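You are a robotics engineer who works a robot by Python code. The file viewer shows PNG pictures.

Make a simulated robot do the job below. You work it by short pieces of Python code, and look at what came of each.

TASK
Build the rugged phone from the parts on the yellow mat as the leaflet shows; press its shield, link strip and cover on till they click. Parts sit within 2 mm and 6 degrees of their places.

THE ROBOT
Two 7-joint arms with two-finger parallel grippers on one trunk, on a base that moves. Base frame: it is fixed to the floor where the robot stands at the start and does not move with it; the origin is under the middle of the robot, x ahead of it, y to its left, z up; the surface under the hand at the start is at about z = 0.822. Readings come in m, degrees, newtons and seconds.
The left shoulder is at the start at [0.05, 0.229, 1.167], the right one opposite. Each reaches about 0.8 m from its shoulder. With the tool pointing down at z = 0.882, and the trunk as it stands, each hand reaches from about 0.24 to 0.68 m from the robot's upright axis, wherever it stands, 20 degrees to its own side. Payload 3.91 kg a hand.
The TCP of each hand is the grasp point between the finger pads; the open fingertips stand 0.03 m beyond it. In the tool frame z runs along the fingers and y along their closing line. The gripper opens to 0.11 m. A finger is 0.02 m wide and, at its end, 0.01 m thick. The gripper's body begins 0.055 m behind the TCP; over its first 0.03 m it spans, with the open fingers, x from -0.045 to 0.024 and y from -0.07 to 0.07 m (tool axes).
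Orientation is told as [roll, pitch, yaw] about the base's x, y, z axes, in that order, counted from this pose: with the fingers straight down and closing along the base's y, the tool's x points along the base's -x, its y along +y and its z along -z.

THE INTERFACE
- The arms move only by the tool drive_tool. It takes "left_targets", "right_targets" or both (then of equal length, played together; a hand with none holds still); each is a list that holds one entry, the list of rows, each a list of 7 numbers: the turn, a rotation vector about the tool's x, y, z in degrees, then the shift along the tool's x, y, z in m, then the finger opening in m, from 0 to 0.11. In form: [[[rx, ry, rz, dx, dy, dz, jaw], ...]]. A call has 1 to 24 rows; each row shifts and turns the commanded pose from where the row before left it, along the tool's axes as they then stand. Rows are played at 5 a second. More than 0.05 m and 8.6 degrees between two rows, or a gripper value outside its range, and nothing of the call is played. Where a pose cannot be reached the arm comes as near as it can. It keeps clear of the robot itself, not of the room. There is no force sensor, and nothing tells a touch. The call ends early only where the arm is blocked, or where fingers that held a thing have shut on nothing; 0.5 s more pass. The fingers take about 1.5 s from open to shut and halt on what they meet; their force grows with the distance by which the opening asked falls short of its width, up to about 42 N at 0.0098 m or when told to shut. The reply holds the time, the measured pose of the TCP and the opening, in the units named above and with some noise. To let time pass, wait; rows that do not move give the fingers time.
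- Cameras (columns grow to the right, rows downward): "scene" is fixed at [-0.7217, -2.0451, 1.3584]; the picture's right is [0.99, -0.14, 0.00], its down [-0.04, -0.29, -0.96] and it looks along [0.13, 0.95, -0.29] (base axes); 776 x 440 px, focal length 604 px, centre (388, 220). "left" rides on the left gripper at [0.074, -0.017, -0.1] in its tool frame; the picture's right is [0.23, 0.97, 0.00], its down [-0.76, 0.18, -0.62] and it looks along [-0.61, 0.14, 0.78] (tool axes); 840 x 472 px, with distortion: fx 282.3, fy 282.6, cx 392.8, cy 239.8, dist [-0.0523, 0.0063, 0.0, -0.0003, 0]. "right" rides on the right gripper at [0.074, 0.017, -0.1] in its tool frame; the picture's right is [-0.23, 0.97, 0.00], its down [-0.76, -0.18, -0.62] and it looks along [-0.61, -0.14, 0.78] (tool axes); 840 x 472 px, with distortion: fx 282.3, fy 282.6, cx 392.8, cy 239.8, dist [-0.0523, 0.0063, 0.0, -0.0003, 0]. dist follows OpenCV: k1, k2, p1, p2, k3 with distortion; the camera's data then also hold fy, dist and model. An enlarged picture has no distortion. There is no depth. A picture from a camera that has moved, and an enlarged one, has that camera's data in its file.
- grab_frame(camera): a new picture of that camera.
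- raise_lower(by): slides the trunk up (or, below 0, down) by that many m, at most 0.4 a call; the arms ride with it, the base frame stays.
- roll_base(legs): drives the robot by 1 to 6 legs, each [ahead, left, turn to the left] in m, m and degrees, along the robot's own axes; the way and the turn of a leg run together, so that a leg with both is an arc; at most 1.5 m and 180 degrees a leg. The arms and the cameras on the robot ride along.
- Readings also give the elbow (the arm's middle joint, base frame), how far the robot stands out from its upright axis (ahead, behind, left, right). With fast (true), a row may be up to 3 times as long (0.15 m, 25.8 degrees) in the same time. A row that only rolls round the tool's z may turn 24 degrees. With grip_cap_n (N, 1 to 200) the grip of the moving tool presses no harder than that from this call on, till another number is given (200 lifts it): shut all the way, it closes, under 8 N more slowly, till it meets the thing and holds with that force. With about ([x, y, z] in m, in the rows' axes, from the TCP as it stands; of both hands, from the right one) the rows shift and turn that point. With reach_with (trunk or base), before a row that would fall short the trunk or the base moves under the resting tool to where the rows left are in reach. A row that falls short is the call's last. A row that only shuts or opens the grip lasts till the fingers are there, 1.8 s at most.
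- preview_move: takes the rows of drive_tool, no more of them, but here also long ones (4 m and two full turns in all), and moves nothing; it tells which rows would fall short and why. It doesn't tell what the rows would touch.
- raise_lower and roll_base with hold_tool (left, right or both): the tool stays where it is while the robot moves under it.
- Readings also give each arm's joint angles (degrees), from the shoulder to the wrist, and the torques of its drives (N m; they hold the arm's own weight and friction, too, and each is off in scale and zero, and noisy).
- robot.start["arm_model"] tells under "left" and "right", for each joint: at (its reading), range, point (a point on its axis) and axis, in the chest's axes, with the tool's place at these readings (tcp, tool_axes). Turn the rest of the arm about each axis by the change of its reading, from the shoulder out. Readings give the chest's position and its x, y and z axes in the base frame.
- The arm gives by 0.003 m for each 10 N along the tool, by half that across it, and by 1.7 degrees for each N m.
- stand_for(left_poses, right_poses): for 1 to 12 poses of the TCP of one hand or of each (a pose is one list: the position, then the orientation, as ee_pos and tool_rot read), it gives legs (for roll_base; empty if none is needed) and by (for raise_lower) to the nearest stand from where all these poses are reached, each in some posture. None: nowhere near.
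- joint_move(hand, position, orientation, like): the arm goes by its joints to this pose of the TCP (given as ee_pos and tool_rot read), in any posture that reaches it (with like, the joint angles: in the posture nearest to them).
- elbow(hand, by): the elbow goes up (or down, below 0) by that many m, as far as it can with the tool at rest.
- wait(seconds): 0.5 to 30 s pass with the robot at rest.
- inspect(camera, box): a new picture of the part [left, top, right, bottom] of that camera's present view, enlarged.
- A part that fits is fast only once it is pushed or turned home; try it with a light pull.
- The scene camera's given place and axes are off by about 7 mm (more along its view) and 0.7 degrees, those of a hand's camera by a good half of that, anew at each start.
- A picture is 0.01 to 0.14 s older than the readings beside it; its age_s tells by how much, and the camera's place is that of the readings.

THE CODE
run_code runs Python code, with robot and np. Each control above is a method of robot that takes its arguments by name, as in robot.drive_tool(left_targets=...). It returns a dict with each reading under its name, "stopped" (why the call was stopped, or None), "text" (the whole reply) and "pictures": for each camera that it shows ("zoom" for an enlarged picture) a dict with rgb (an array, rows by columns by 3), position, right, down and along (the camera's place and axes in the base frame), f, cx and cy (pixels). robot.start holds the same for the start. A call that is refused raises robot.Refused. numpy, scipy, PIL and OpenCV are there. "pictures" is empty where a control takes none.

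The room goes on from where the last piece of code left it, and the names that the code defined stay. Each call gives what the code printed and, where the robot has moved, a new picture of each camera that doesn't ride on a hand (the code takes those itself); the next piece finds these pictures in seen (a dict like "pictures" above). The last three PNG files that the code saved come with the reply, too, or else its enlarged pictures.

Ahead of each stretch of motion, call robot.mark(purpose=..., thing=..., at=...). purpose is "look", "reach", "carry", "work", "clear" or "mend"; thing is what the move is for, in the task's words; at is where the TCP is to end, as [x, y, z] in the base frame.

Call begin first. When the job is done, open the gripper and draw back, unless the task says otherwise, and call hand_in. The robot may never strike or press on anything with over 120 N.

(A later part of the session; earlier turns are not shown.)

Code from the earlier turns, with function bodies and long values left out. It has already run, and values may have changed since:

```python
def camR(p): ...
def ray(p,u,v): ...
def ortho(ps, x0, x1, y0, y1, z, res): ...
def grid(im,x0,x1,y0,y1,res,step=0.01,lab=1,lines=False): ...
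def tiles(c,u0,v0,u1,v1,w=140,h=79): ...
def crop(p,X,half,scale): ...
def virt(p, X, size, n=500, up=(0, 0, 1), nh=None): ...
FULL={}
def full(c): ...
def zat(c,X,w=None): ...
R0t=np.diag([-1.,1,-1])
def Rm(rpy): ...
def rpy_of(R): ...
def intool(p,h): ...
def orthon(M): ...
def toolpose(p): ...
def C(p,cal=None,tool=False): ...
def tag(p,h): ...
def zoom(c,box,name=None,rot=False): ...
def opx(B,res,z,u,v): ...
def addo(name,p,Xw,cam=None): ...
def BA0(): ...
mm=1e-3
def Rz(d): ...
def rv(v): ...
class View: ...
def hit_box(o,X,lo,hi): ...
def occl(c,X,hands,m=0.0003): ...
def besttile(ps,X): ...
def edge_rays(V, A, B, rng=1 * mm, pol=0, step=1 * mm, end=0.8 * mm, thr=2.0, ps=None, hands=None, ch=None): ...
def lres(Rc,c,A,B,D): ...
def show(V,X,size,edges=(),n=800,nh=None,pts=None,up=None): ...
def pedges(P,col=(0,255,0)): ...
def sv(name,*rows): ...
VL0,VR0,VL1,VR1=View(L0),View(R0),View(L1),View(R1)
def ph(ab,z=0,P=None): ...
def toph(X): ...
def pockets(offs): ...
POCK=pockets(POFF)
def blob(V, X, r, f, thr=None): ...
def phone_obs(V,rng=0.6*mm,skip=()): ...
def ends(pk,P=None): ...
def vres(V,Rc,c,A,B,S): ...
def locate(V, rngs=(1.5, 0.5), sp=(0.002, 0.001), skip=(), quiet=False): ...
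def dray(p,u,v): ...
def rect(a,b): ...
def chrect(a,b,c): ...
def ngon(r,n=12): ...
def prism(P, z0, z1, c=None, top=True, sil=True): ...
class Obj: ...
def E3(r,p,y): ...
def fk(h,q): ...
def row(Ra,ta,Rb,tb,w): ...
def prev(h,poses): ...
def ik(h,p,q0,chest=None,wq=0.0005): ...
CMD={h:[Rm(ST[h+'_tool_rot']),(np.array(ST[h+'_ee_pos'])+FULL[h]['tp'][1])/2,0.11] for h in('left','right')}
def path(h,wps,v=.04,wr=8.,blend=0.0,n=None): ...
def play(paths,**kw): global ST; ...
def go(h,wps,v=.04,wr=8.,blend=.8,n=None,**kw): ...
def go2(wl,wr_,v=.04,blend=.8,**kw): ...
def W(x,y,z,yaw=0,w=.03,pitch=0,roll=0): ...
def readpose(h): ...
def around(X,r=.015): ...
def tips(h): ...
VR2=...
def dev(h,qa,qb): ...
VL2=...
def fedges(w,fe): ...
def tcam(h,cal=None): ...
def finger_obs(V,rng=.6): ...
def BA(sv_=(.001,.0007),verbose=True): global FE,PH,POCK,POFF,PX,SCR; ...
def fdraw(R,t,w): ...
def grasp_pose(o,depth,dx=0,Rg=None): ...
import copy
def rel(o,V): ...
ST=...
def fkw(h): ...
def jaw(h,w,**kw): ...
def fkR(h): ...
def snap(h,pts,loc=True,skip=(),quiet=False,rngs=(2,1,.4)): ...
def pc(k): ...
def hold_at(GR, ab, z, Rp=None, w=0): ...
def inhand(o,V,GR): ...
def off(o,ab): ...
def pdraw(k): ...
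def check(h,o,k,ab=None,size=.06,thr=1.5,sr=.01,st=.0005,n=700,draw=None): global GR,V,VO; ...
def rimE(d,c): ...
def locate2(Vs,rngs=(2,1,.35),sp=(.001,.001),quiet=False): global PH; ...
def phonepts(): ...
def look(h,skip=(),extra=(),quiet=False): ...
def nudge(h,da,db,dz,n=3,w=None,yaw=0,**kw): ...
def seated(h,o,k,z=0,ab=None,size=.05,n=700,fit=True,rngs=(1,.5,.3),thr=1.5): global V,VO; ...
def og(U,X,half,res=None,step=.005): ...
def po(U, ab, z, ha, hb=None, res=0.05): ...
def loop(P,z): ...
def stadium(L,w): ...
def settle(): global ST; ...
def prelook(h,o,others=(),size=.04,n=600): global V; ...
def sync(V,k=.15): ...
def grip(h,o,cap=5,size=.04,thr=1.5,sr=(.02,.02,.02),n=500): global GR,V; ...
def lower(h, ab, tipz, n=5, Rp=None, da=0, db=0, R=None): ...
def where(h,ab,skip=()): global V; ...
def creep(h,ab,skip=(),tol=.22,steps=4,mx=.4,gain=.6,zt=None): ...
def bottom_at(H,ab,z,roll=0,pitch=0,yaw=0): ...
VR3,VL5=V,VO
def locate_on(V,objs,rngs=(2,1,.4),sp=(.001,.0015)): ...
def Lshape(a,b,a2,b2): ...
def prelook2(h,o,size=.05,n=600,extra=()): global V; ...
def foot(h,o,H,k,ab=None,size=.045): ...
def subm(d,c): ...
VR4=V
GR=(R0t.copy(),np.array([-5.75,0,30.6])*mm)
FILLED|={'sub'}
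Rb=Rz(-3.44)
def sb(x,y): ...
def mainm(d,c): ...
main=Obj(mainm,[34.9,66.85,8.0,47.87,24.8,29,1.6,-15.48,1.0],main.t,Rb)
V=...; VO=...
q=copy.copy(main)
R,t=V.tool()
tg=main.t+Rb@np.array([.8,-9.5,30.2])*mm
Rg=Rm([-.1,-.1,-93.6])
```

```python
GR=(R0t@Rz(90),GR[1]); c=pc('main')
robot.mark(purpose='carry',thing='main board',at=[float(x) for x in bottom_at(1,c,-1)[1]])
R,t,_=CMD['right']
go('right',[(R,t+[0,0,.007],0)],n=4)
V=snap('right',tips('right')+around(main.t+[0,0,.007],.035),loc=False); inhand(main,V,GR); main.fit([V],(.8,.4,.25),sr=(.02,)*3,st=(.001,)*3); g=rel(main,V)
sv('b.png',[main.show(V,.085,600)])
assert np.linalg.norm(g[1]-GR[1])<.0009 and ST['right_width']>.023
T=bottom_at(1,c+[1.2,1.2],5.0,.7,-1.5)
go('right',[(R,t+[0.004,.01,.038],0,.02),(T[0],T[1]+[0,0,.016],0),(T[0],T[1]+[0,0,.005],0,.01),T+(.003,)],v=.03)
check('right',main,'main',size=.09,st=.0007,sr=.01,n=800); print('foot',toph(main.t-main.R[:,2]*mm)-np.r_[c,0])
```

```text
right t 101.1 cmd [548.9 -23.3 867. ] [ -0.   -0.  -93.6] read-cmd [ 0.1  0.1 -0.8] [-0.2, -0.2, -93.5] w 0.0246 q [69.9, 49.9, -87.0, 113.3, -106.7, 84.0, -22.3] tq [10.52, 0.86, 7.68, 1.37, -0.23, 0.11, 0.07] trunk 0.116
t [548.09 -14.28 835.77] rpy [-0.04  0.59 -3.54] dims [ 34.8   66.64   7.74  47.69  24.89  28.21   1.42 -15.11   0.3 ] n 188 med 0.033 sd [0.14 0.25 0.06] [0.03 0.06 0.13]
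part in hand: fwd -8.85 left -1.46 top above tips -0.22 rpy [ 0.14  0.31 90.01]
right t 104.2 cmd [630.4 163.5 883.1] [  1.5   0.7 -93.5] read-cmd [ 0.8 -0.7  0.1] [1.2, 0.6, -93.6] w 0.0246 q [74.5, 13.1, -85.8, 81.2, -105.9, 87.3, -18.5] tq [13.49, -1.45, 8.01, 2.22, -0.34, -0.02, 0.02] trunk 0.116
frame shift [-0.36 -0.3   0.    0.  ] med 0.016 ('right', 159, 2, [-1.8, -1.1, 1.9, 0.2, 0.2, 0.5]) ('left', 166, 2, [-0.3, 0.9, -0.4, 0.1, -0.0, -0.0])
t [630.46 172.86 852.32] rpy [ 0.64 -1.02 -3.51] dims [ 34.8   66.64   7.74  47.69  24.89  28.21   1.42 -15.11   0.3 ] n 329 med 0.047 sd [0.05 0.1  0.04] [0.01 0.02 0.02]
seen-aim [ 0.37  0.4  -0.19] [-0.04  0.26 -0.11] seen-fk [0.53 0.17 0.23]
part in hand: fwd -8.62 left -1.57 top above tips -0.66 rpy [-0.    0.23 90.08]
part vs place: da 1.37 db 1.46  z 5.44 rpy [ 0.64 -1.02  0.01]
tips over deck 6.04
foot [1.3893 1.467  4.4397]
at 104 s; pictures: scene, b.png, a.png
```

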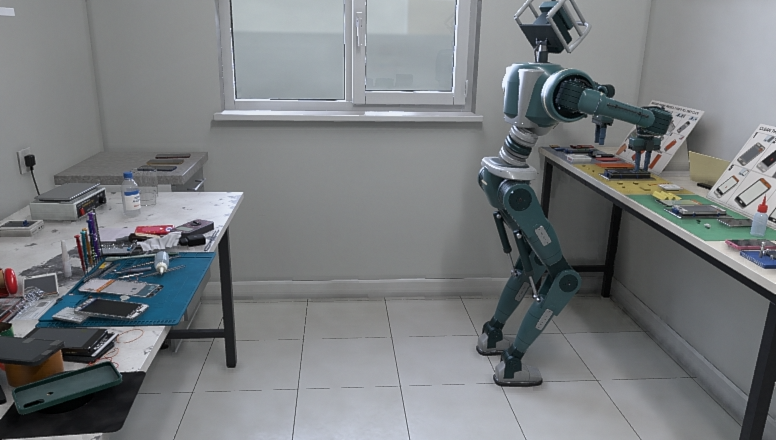

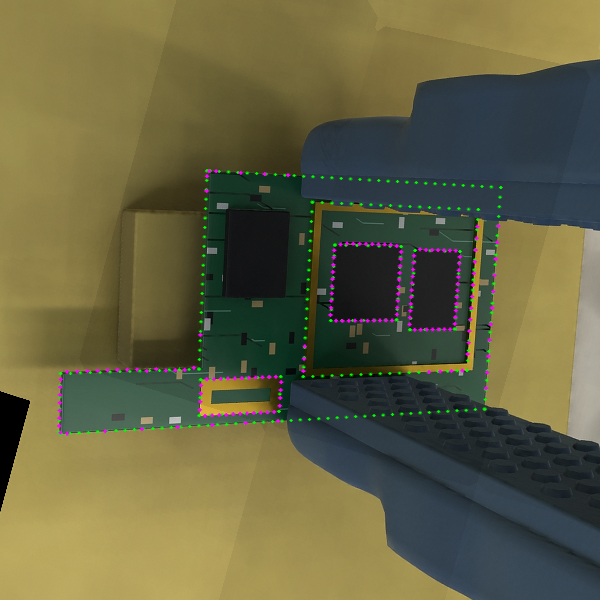

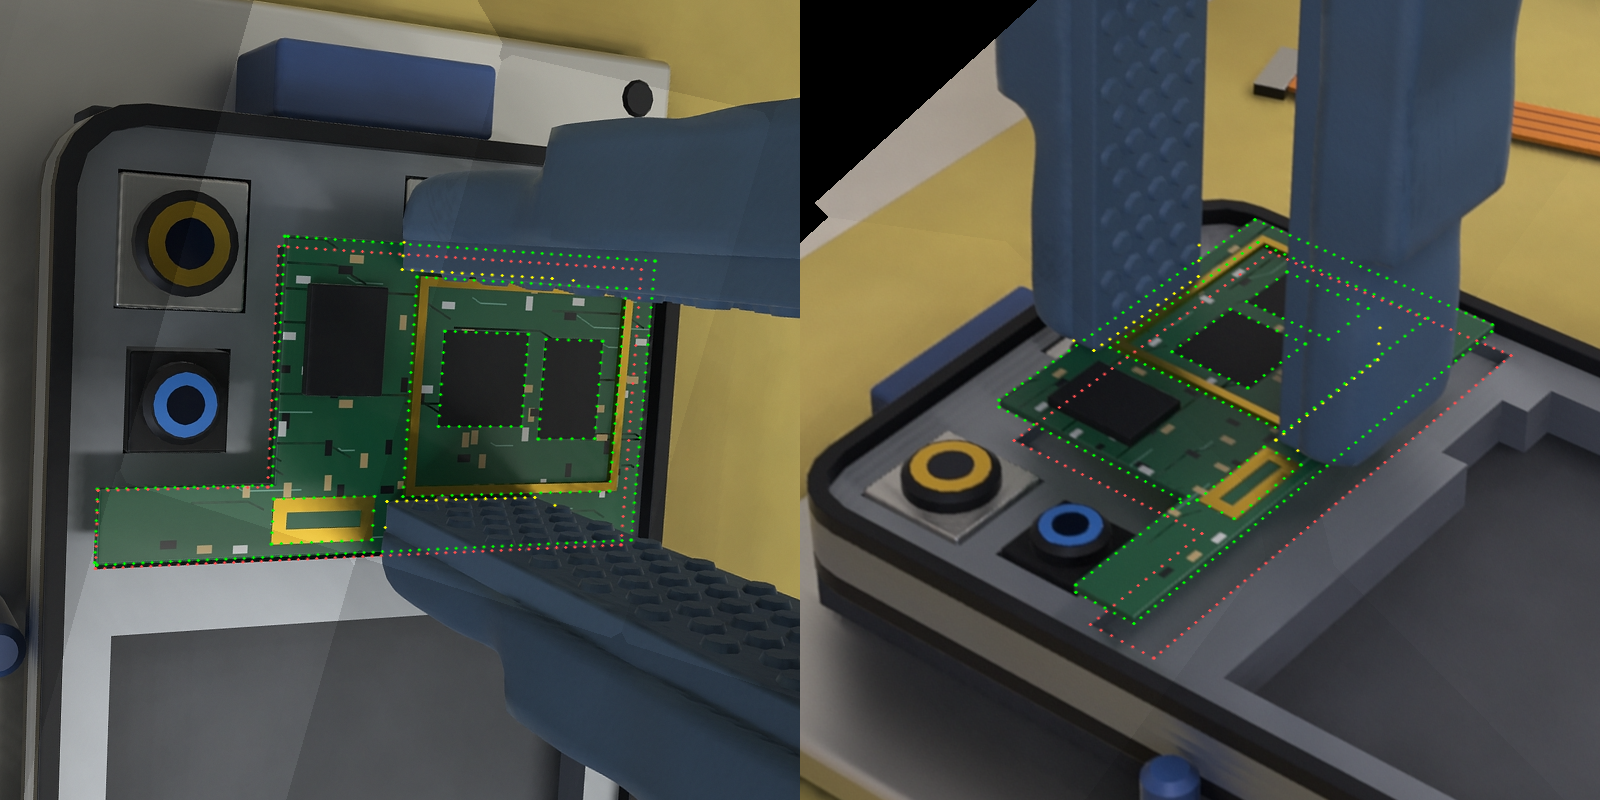

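```python
GR=(R0t@Rz(90),GR[1])
go('right',[bottom_at(1,c+[1.1,1.1],1.,.7,-1.5)+(.0015,),bottom_at(1,c+[1.,1.],-.7,.7,-1.5)+(.0007,),bottom_at(1,c+[-1.1,-1.1],-1.0,.7,-1.5)+(.0006,)],n=11,blend=0)
check('right',main,'main',size=.09,st=.0007,sr=.01,n=800); print('foot',toph(main.t-main.R[:,2]*mm)-np.r_[c,0])
```

```text
right t 106.5 cmd [628.  161.4 877.5] [  1.5   0.7 -93.5] read-cmd [1.4 0.6 1.4] [1.4, 0.8, -93.6] w 0.0246 q [74.0, 13.6, -86.1, 81.8, -106.4, 86.7, -18.2] tq [11.89, -1.1, 6.58, 2.02, 0.09, 0.41, 0.03] trunk 0.116
frame shift [-0.36 -0.29  0.    0.  ] med 0.017 ('right', 158, 2, [-1.4, -2.2, 1.0, -0.1, 0.8, 0.3]) ('left', 166, 2, [-0.3, 0.9, -0.3, 0.0, -0.0, 0.0])
t [628.65 172.13 847.62] rpy [ 1.88 -0.99 -3.43] dims [ 34.8   66.64   7.74  47.69  24.89  28.21   1.42 -15.11   0.3 ] n 328 med 0.05 sd [0.05 0.1  0.04] [0.01 0.02 0.02]
seen-aim [0.87 1.38 0.73] [ 0.11  0.13 -0.1 ] seen-fk [0.25 1.1  0.5 ]
part in hand: fwd -8.87 left -1.56 top above tips -0.67 rpy [ 1.08  0.38 90.18]
part vs place: da -0.39 db 0.61  z 0.74 rpy [ 1.88 -0.99  0.08]
tips over deck 1.32
foot [-0.3716  0.6461 -0.2588]
at 107 s; pictures: scene, a.png
```

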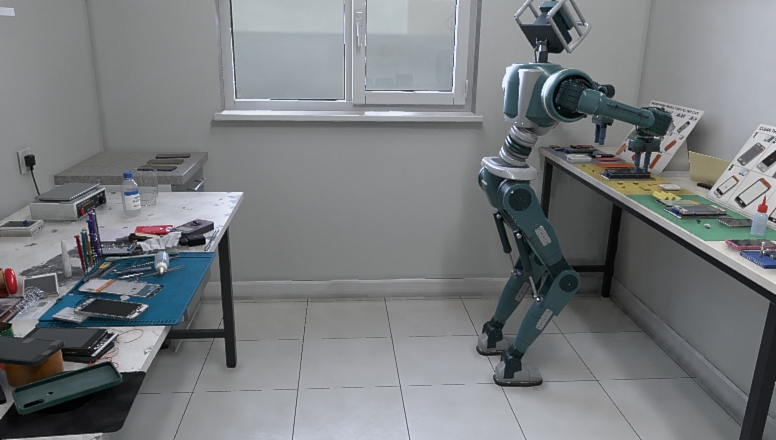

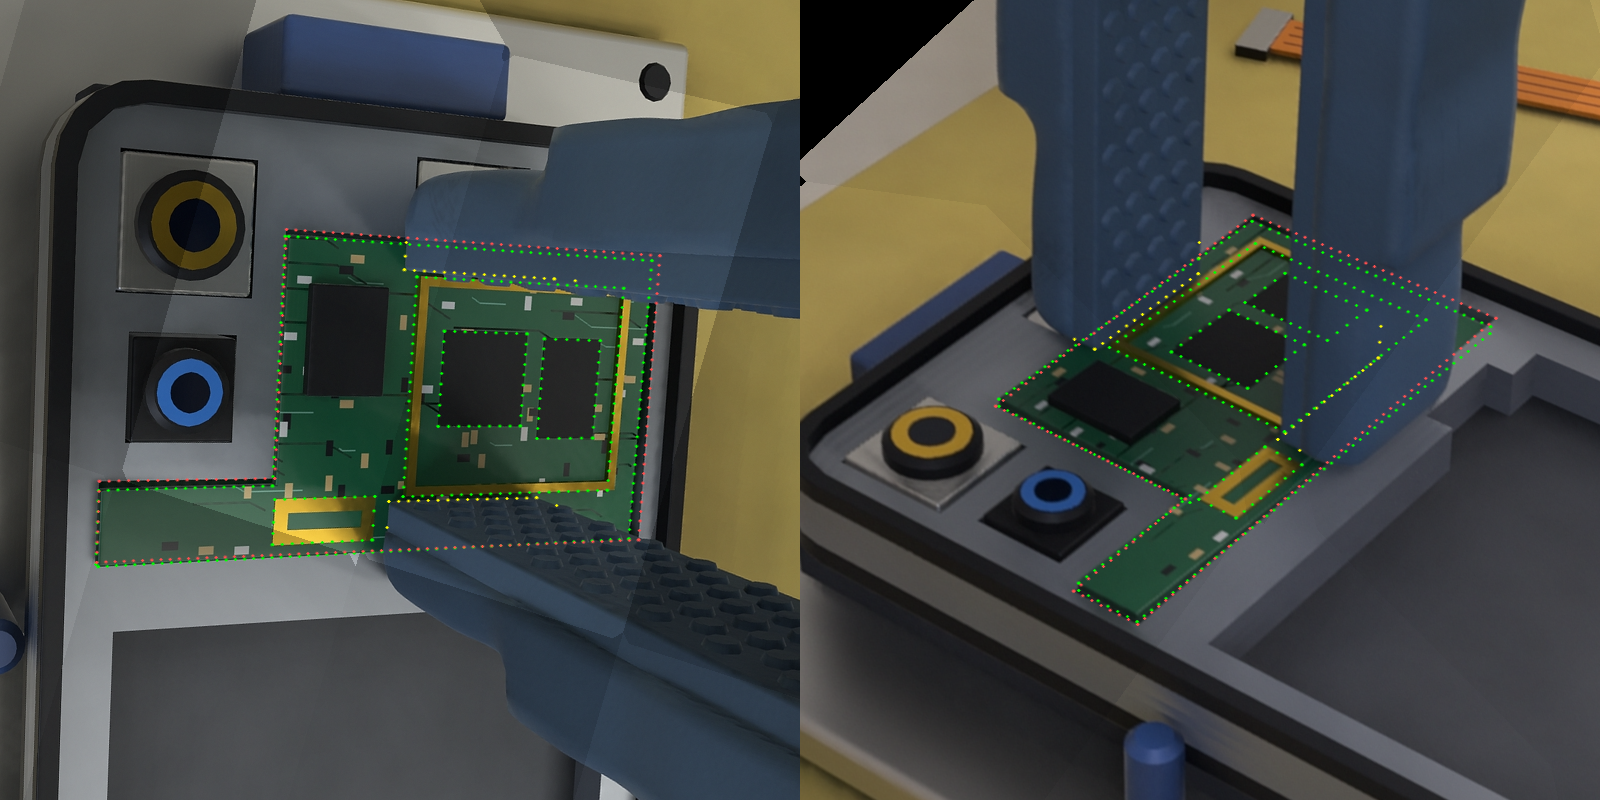

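```python
nudge('right',.4,-.7,.6,n=3)
check('right',main,'main',size=.09,st=.0007,sr=.015,n=700); print('foot',toph(main.t-main.R[:,2]*mm)-np.r_[c,0])
```

```text
right t 107.6 cmd [628.5 160.8 878.2] [  1.5   0.7 -93.5] read-cmd [-0.3 -0.9 -0.7] [1.2, 0.7, -93.6] w 0.0246 q [74.0, 13.7, -86.1, 81.9, -106.3, 86.9, -18.3] tq [12.9, -0.82, 7.82, 1.7, -0.09, 0.19, -0.04] trunk 0.116
frame shift [-0.35 -0.29  0.    0.  ] med 0.017 ('right', 158, 2, [0.1, -2.3, 0.8, 0.5, 0.4, 0.1]) ('left', 163, 2, [-0.4, 0.9, -0.1, 0.0, -0.0, 0.0])
t [628.59 170.81 847.35] rpy [ 1.44 -0.9  -3.47] dims [ 34.8   66.64   7.74  47.69  24.89  28.21   1.42 -15.11   0.3 ] n 246 med 0.055 sd [0.06 0.11 0.04] [0.01 0.03 0.03]
seen-aim [ 0.41  0.59 -0.08] [-0.09  0.26 -0.08] seen-fk [0.89 0.76 0.38]
part in hand: fwd -9.01 left -1.57 top above tips -0.82 rpy [ 0.83  0.33 90.13]
part vs place: da -0.37 db -0.71  z 0.46 rpy [ 1.44 -0.9   0.04]
tips over deck 1.22
foot [-0.3546 -0.6835 -0.5364]
at 108 s; pictures: scene, a.png
```

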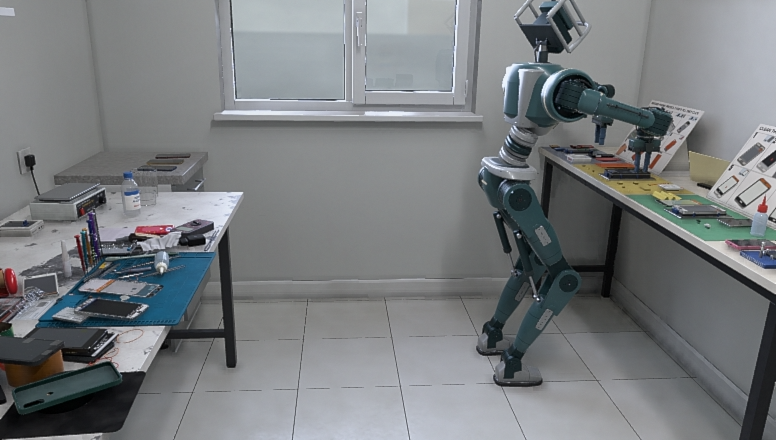

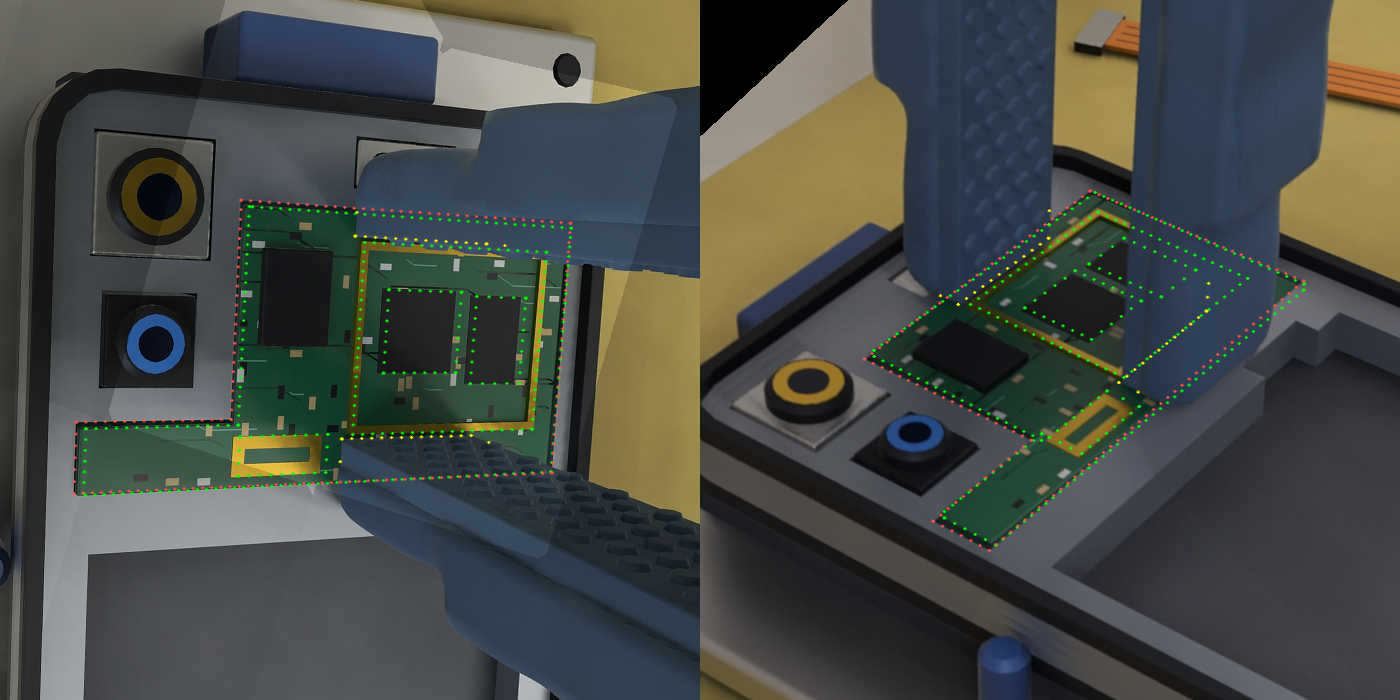

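```python
jaw('right',.030)
R,t,w=CMD['right']
robot.mark(purpose='clear',thing='main board',at=[float(x) for x in t+[0,0,.02]])
go('right',[(R,t+[0,0,.005],w,.005),(R,t+[0,0,.02],.05,.012)])
def mainI(d,c): return loop(rect(10.9,11)+[2.48,-10.47],.25)+loop(rect(11.9,8)+[1.46,-22.43],.25)+loop(rect(5,12)+[-13.42,8.5],.2)
mainT=Obj(mainI,[0],main.t)
seated('right',mainT,'main',z=-.8,size=.09,n=800,rngs=(.6,.3))
```

```text
right t 108.1 cmd [628.6 160.9 878.2] [  1.4   0.7 -93.5] read-cmd [-0.8 -1.2 -0.6] [1.8, 0.7, -93.6] w 0.0297 q [74.1, 13.9, -86.2, 82.4, -106.7, 86.7, -17.9] tq [13.48, -1.29, 7.81, 1.5, -0.26, 0.07, -0.08] trunk 0.116
right t 109.2 cmd [628.6 160.9 898.2] [  1.4   0.7 -93.5] read-cmd [-1.1 -1.  -0.7] [1.8, 0.7, -93.6] w 0.0502 q [75.8, 14.3, -85.1, 83.8, -105.3, 88.7, -17.3] tq [14.03, -0.77, 7.75, 1.67, -0.25, 0.11, -0.01] trunk 0.116
frame shift [-0.19 -0.3   0.    0.02] med 0.017 ('right', 174, 2, [-1.6, -1.5, 0.5, -0.6, 0.3, -0.4]) ('left', 181, 2, [-0.2, 1.0, -0.2, 0.0, -0.0, 0.0])
seen-aim [-1.01 -0.22 -0.12] [-0.09 -0.28 -0.06] seen-fk [-0.04  0.91 -0.26]
t [628.83 171.39 845.92] rpy [-0.2   0.15 -3.36] dims [0.] n 217 med 0.05 sd [0.1  0.18 0.06] [0.02 0.03 0.03]
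part vs place: da -0.34 db -0.14  z -0.96 rpy [-0.2   0.15  0.13]
at 109 s; pictures: scene, a.png
```

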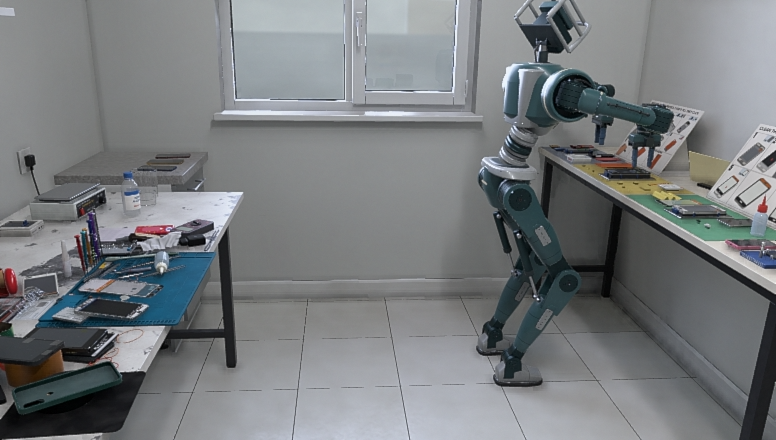

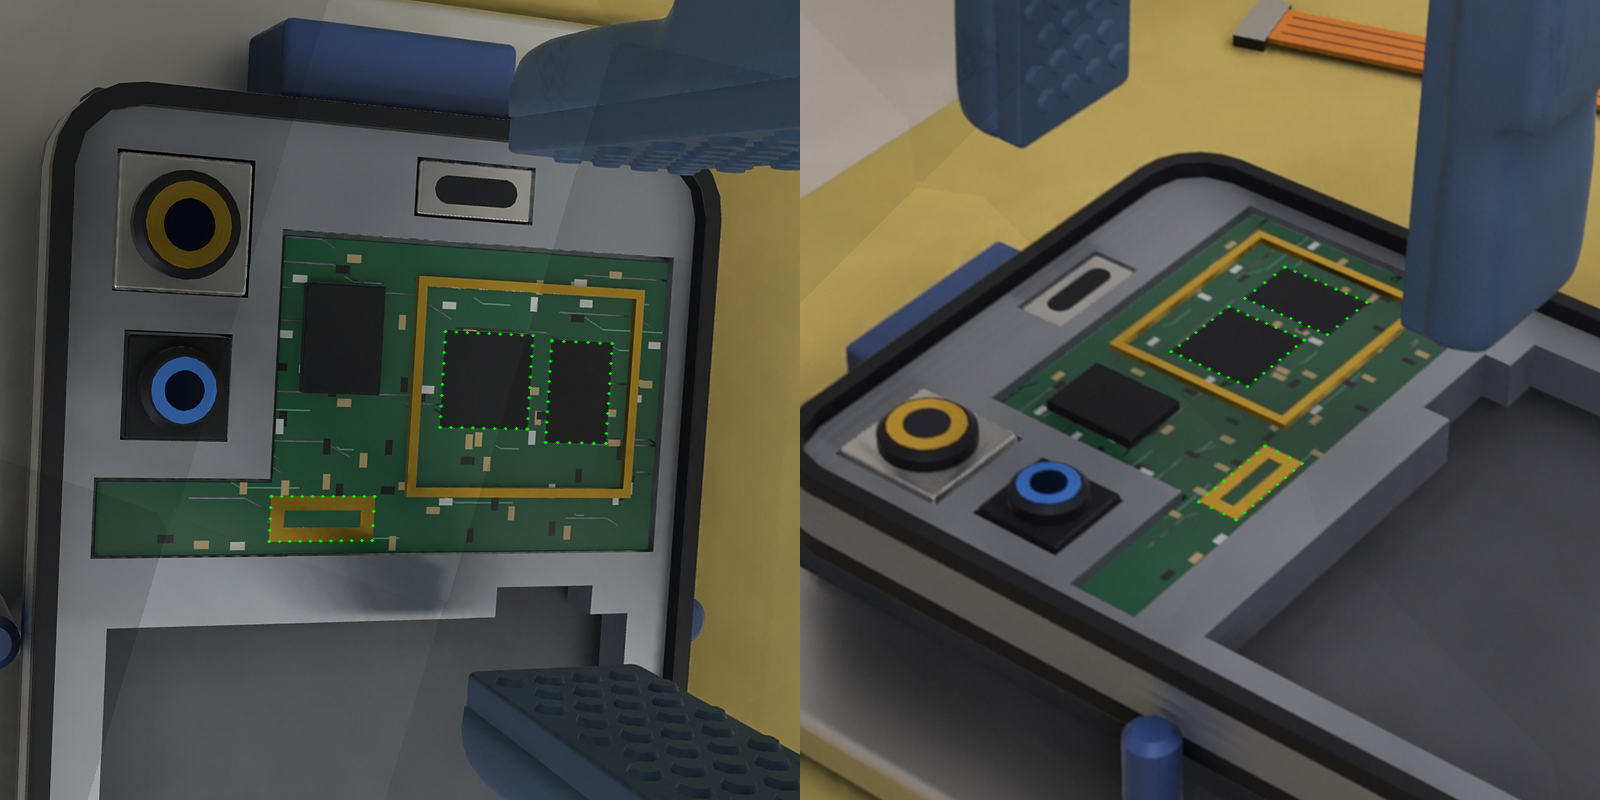

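```python
FILLED|={'main'}; VRm,VLm=V,VO
fen=Obj(lambda d,c:loop(rect(d[0],d[1])+d[4:6],d[6])+loop(rect(d[2],d[3])+d[4:6],d[6]),[24.9,28.9,22.7,26.7,1.5,-15.48,1.],mainT.t,Rz(mainT.rpy()[2]))
fen.fit([V,VO],(.25,.15),sr=(1e-6,)*3,st=(1e-6,)*3,sd=.5); FC=toph(fen.t+fen.R@np.r_[fen.dims[4:6],0]*mm); print('fence centre',FC)
shd=Obj(lambda d,c:prism(rect(*d[:2]),-d[2],0,c,sil=False),[22,26,2.6],[.6905,.2632,.8246],Rz(-8))
q=og(VL5,shd.t,.03,.0001); q2=og(VL2,shd.t,.03,.0001); q3=og(VR2,shd.t,.03,.0001); sv('b.png',[q,q2,q3])
shd.fit([VL5,VL2,VR2,VL0],(2,1,.5,.3),sr=(.01,.01,.05),sd=.5)
sv('a.png',[shd.show(U,.05,450) for U in(VL5,VL2,VR2,VL0)],[show(U,ph(FC[:2]),.045,fen.draw(U),900,700) for U in(V,VO)])
```

```text
t [628.83 171.39 845.92] rpy [-0.   -0.   -3.36] dims [ 24.92  28.91  22.63  26.65   1.52 -15.52   1.01] n 218 med 0.022 sd [0. 0. 0.] [0. 0. 0.]
fence centre [ 50.4124 -16.5229  -0.9606]
t [691.2  262.74 824.13] rpy [ 0.35 -0.04 -9.4 ] dims [22.01 25.86  2.6 ] n 221 med 0.024 sd [0.09 0.17 0.09] [0.02 0.01 0.02]
at 109 s; pictures: b.png, a.png
```

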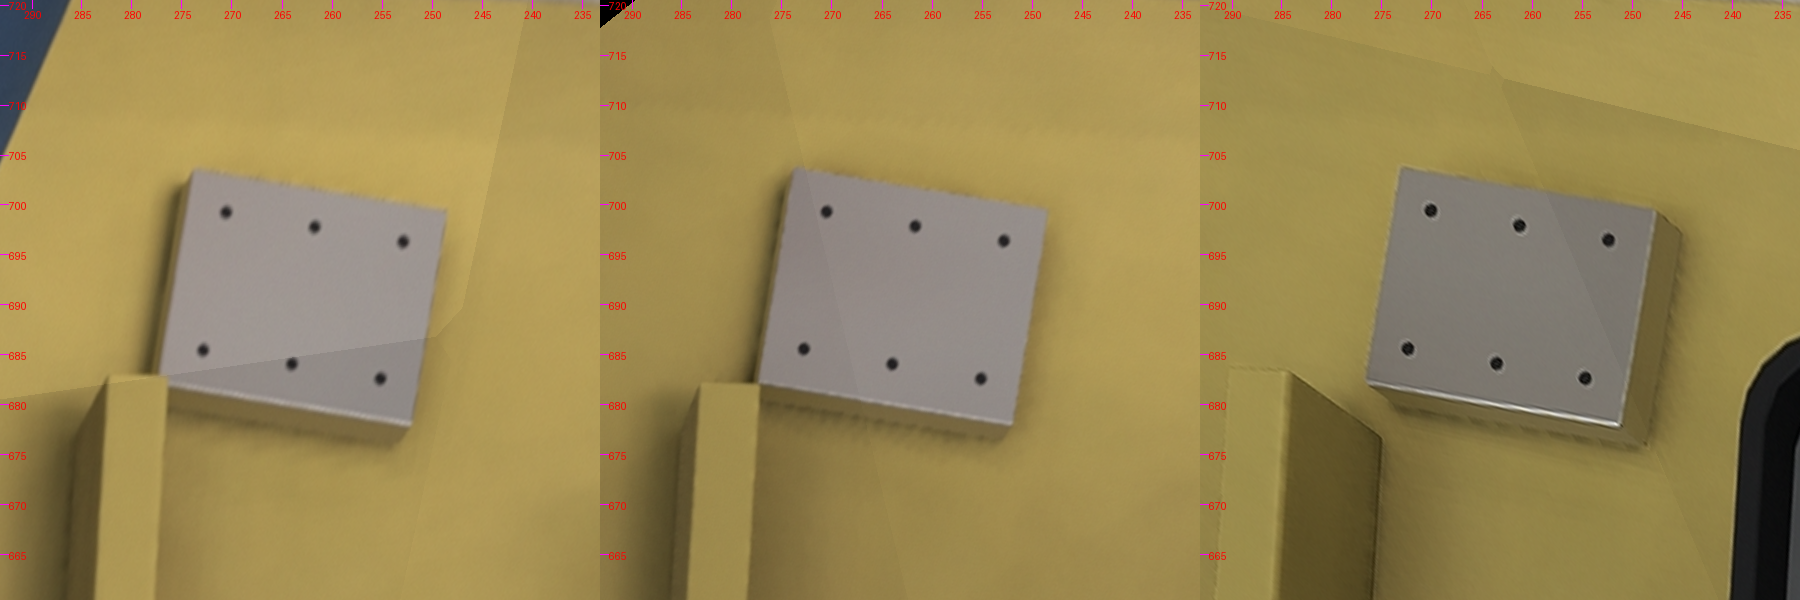

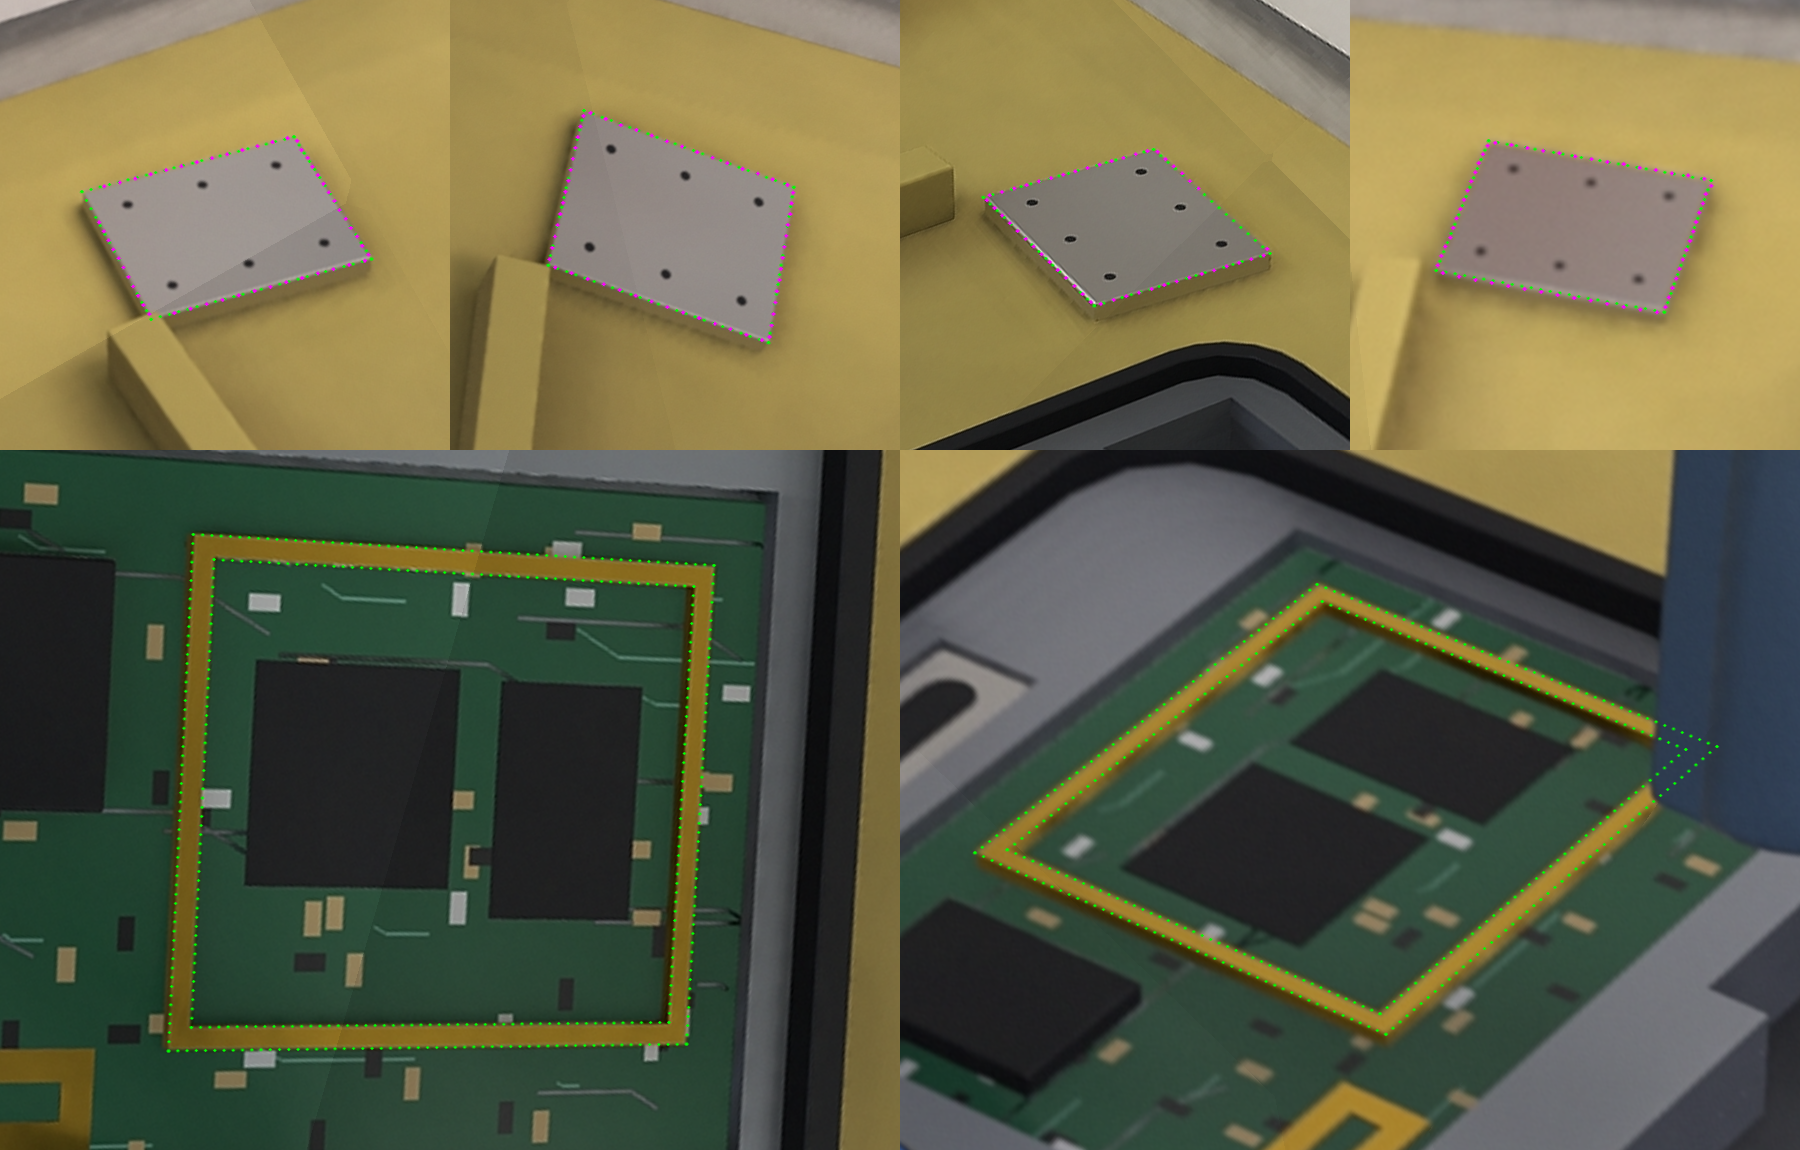

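```python
def dots(P,r=.62): return sum([loop(ngon(r*1.1,4)+p,0) for p in P],[])
shd=Obj(lambda d,c:prism(rect(*d[:2]),-d[2],0,c),[22,25.86,2.35],shd.t,Rz(-9.4)); shd.fit([VL5,VL2,VR2],(.3,.2),sr=(1e-4,1e-4,.01),sd=.3,thr=1)
POCK['fence']=rect(22.63,26.65)@Rz(.13)[:2,:2].T+FC[:2]
Rs=shd.R.copy(); Rg=Rm([0,0,-99.4]); tg=shd.t+Rs@np.array([0,-3.5,30.6-1.5])*mm
print(prev('right',[list(tg+[0,0,.04])+[0,0,-99.4],list(tg)+[0,0,-99.4]]))
# leaflet's lean, from its right edge in the scene picture
p=FULL['scene']
for u,v in((660.5,175.2),(704.8,111.5)):
    d=ray(p,u,v); print(p['position']+d*(.195-p['position'][1])/d[1])
robot.mark(purpose='reach',thing='shield',at=[float(x) for x in tg])
go('right',[(Rg,np.r_[tg[:2],.896],.031),(Rg,tg+[0,0,.015],.031,.012),(Rg,tg+[0,0,.009],.031,.003)],v=.03)
V,VO=look('right',extra=around(shd.t,.02)+around((.635,.28,.83),.02)); sync(V,.25); VR6=V
shd.fit([V,VO],(1,.5,.25),sr=(1e-4,1e-4,.01),st=(.002,)*3,thr=1.5); rel(shd,V)
R,t=V.tool(); sv('a.png',[show(U,shd.t,.07,fdraw(R,t,V.w)+shd.draw(U),800,700) for U in(V,VO)],[V.full['rgb'][::-1,::-1]])
```

```text
t [691.12 262.76 824.22] rpy [ 0.    0.   -9.57] dims [22.   25.79  2.87] n 235 med 0.031 sd [0.01 0.01 0.1 ] [0.03 0.02 0.03]
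every row is in reach
[0.7108 0.195  0.8122]
[0.8647 0.195  1.0677]
right t 111.7 cmd [690.5 259.3 862.3] [  0.    0.  -99.4] read-cmd [-0.3 -1.1 -1. ] [0.2, 0.0, -99.3] w 0.0308 q [75.3, -15.1, -86.1, 34.7, -104.7, 82.7, -30.3] tq [14.54, -3.41, 4.93, 1.72, -0.26, -0.03, -0.04] trunk 0.116
frame shift [-0.16 -0.28  0.    0.03] med 0.009 ('right', 0, 1, [-0.0, 0.0, 1.3, -0.1, 0.1, -0.0]) ('left', 191, 2, [-0.2, 1.1, -0.0, 0.0, 0.0, -0.0])
seen-aim [-1.03 -0.47 -1.11] [-0.12 -0.12  0.1 ] seen-fk [0.13 0.75 0.17]
t [691.19 262.65 823.99] rpy [  0.     0.   -10.32] dims [22.   25.79  2.87] n 126 med 0.073 sd [0.01 0.01 0.12] [0.02 0.03 0.05]
part in hand: fwd -4.10 left 0.94 top above tips -7.21 rpy [ 0.09  0.14 88.98]
at 112 s; pictures: scene, a.png
```

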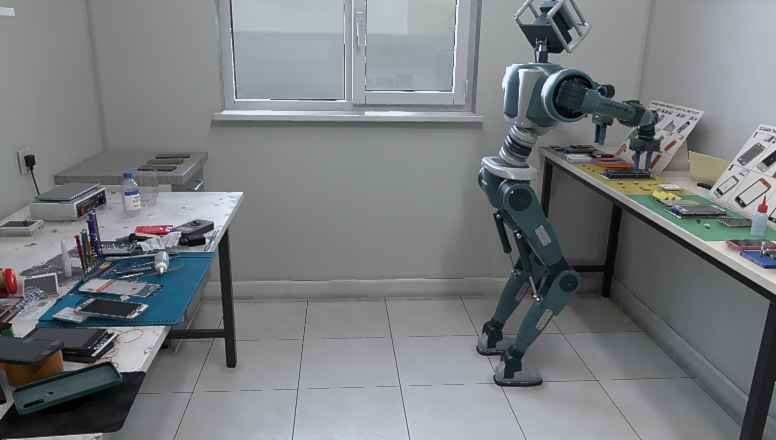

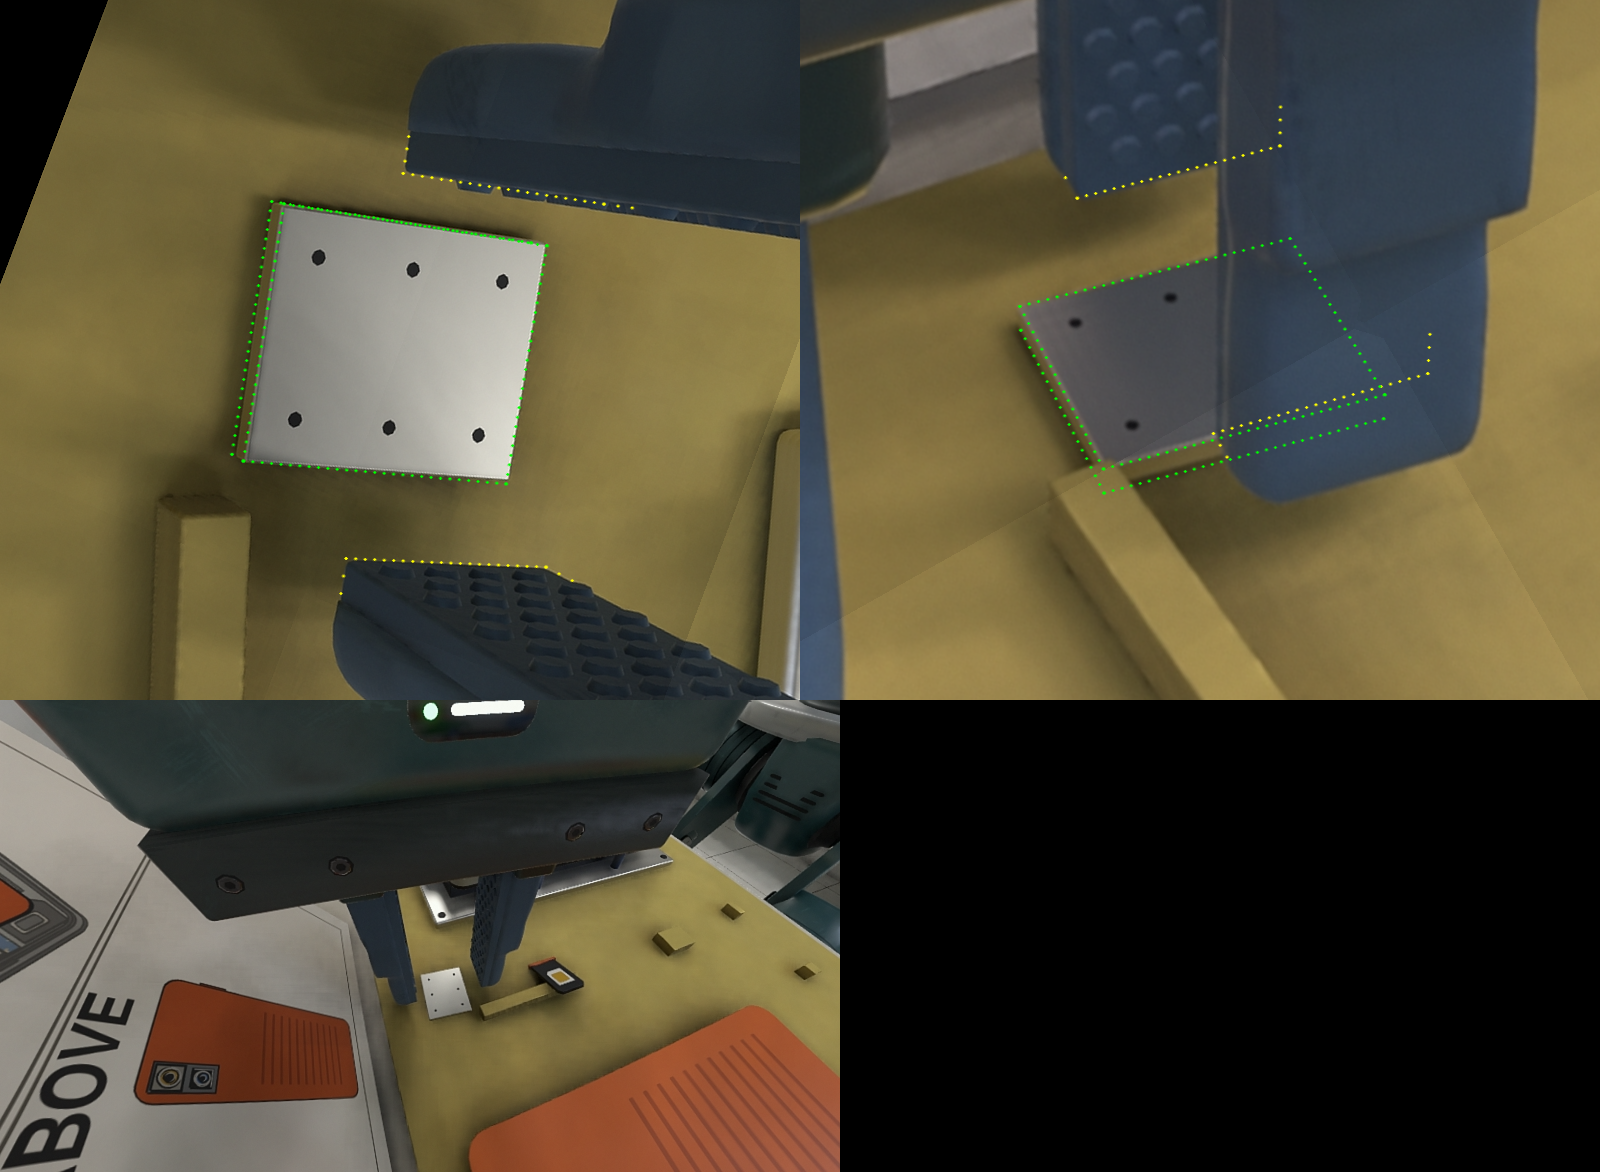

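```python
def shdm(d,c):
    E=prism(rect(*d[:2]),-2.3,0,c,sil=False)
    for a in(-1,1):
        for b in(-1,0,1): E+=loop(rect(2*d[4],2*d[4])+[a*d[2],b*d[3]],0)*2
    return E
shd=Obj(shdm,[22,25.86,7,9,.6],[.6912,.26274,.8241],Rz(-9.4)); shd.fit([V,VO],(.5,.3,.2),sr=(1e-4,1e-4,.01),st=(.002,)*3,sd=.2,thr=2); rel(shd,V)
q=Obj(lambda d,c:[(np.array([-10,12.9,-d[0]]),np.array([10,12.9,-d[0]]),True),(np.array([-11,11,-d[0]]),np.array([-11,2,-d[0]]),c[0]<-20)],[2.2],shd.t,shd.R); q.fit([V,VO],(.2,.15),sr=(1e-6,)*3,st=(1e-6,)*3,sd=1,thr=1)
sv('b.png',[show(U,shd.t,.04,q.draw(U)+shd.draw(U),700) for U in(V,VO)])
Rs=shd.R.copy(); Rg=Rm([0,0,shd.rpy()[2]-90]); tg=shd.t+Rs@np.array([0.3,-3.5,30.6-1.35])*mm
go('right',[(Rg,tg,.031)],n=6)
g=prelook('right',shd,size=.06)
```

```text
t [691.29 262.75 824.16] rpy [ 0.   -0.   -9.55] dims [21.65 25.87  7.01  8.91  0.61] n 162 med 0.027 sd [0.01 0.01 0.1 ] [0.02 0.03 0.05]
part in hand: fwd -4.21 left 1.03 top above tips -7.04 rpy [ 0.09  0.14 89.74]
t [691.29 262.75 824.16] rpy [ 0.   -0.   -9.55] dims [2.2] n 38 med 0.013 sd [0. 0. 0.] [0. 0. 0.]
right t 113.1 cmd [691.  259.3 853.4] [  0.    0.  -99.6] read-cmd [-0.  -1.4  0.3] [0.1, 0.0, -99.3] w 0.0308 q [74.7, -16.0, -86.4, 32.5, -104.9, 81.8, -31.5] tq [14.35, -3.54, 5.17, 1.85, -0.19, -0.02, 0.0] trunk 0.116
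on objs n 104 med 0.026 d [-0.25 -0.05  0.49 -0.1   0.05  0.17]
seen-aim [ 0.09 -0.75  0.36] [-0.08 -0.13  0.27] seen-fk [0.01 0.86 0.2 ]
part in hand: fwd -4.25 left -0.57 top above tips 0.39 rpy [ 0.06  0.14 89.73]
at 113 s; pictures: scene, b.png, a.png
```

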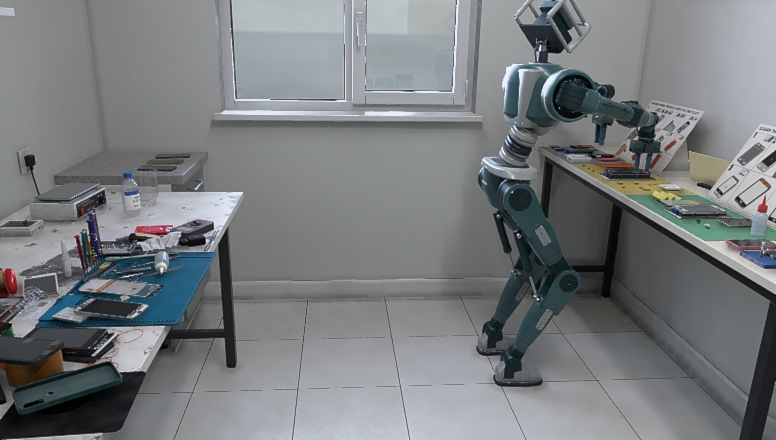

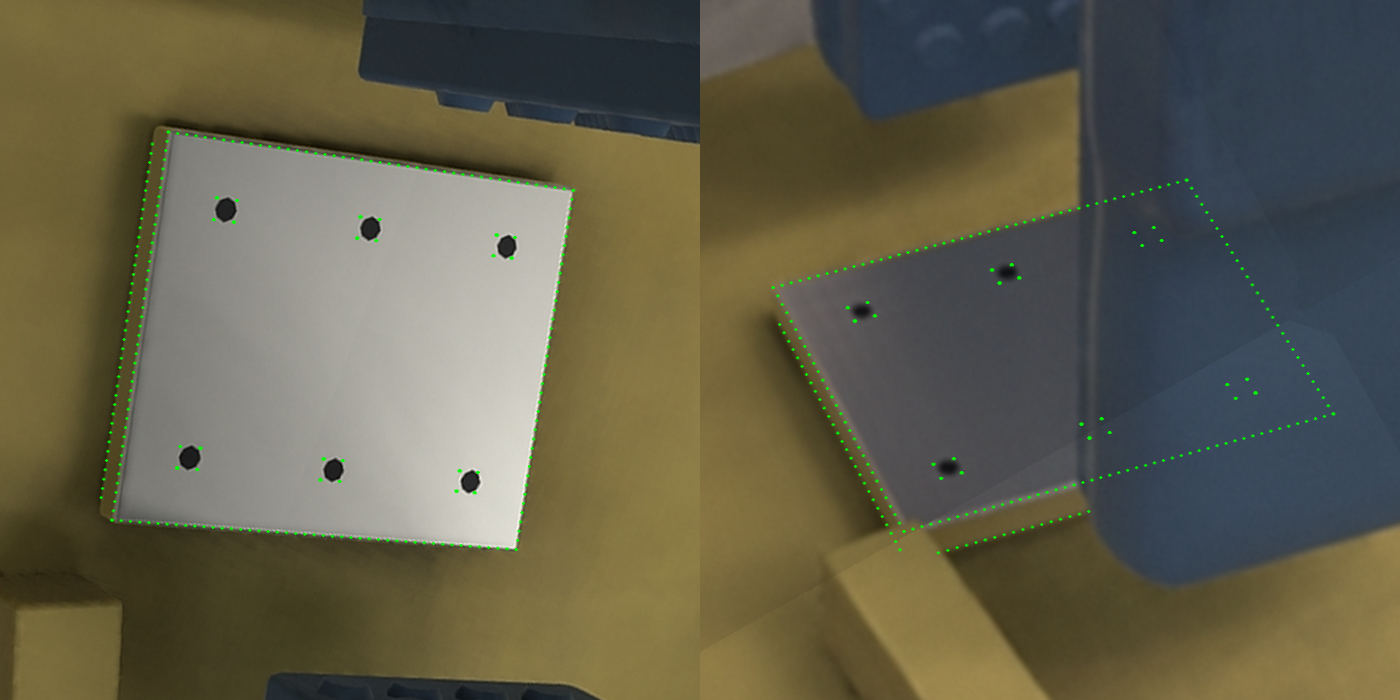

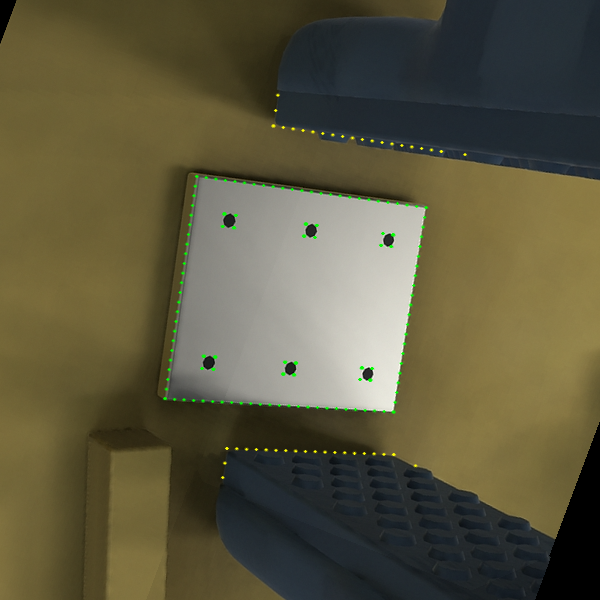

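```python
grip('right',shd,4,size=.05,sr=(.01,.01,.01))
assert .0205<ST['right_width']<.023
GR=(R0t@Rz(90),GR[1]); c=FC[:2]; H=2.2
robot.mark(purpose='carry',thing='shield',at=[float(x) for x in bottom_at(H,c,-.8)[1]])
R,t,_=CMD['right']
go('right',[(R,t+[0,0,.008],0)],n=4)
V=snap('right',tips('right')+around(shd.t+[0,0,.008],.02),loc=False); inhand(shd,V,GR); shd.fit([V],(.5,.3),sr=(.02,)*3,st=(.0005,)*3); g=rel(shd,V)
sv('a.png',[shd.show(V,.05,600)])
```

```text
right t 114.6 cmd [691.  259.1 853.5] [  0.   -0.  -99.5] read-cmd [-0.5 -1.3 -1.1] [-0.1, -0.1, -99.6] w 0.0214 q [74.6, -16.2, -86.2, 32.0, -104.7, 81.9, -31.4] tq [14.52, -2.59, 5.23, 1.82, -0.24, 0.01, 0.09] trunk 0.116
t [691.67 262.35 824.24] rpy [-0.6   0.07 -9.25] dims [21.65 25.87  7.01  8.91  0.61] n 93 med 0.039 sd [0.21 0.35 0.14] [0.03 0.05 0.1 ]
part in hand: fwd -3.92 left -0.13 top above tips 0.47 rpy [-0.54  0.21 90.02]
right t 115.8 cmd [691.  259.1 861.5] [  0.   -0.  -99.5] read-cmd [-0.2 -0.7 -0.6] [-0.1, -0.1, -99.6] w 0.0214 q [75.5, -16.1, -85.9, 32.6, -104.3, 82.7, -31.1] tq [15.27, -2.3, 5.06, 1.5, -0.29, 0.08, 0.0] trunk 0.116
t [691.89 264.17 832.88] rpy [-0.21  0.19 -9.55] dims [21.65 25.87  7.01  8.91  0.61] n 94 med 0.032 sd [0.28 0.42 0.14] [0.05 0.12 0.25]
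part in hand: fwd -4.18 left -0.07 top above tips 0.99 rpy [-0.14  0.05 90.08]
at 116 s; pictures: scene, b.png, a.png
```

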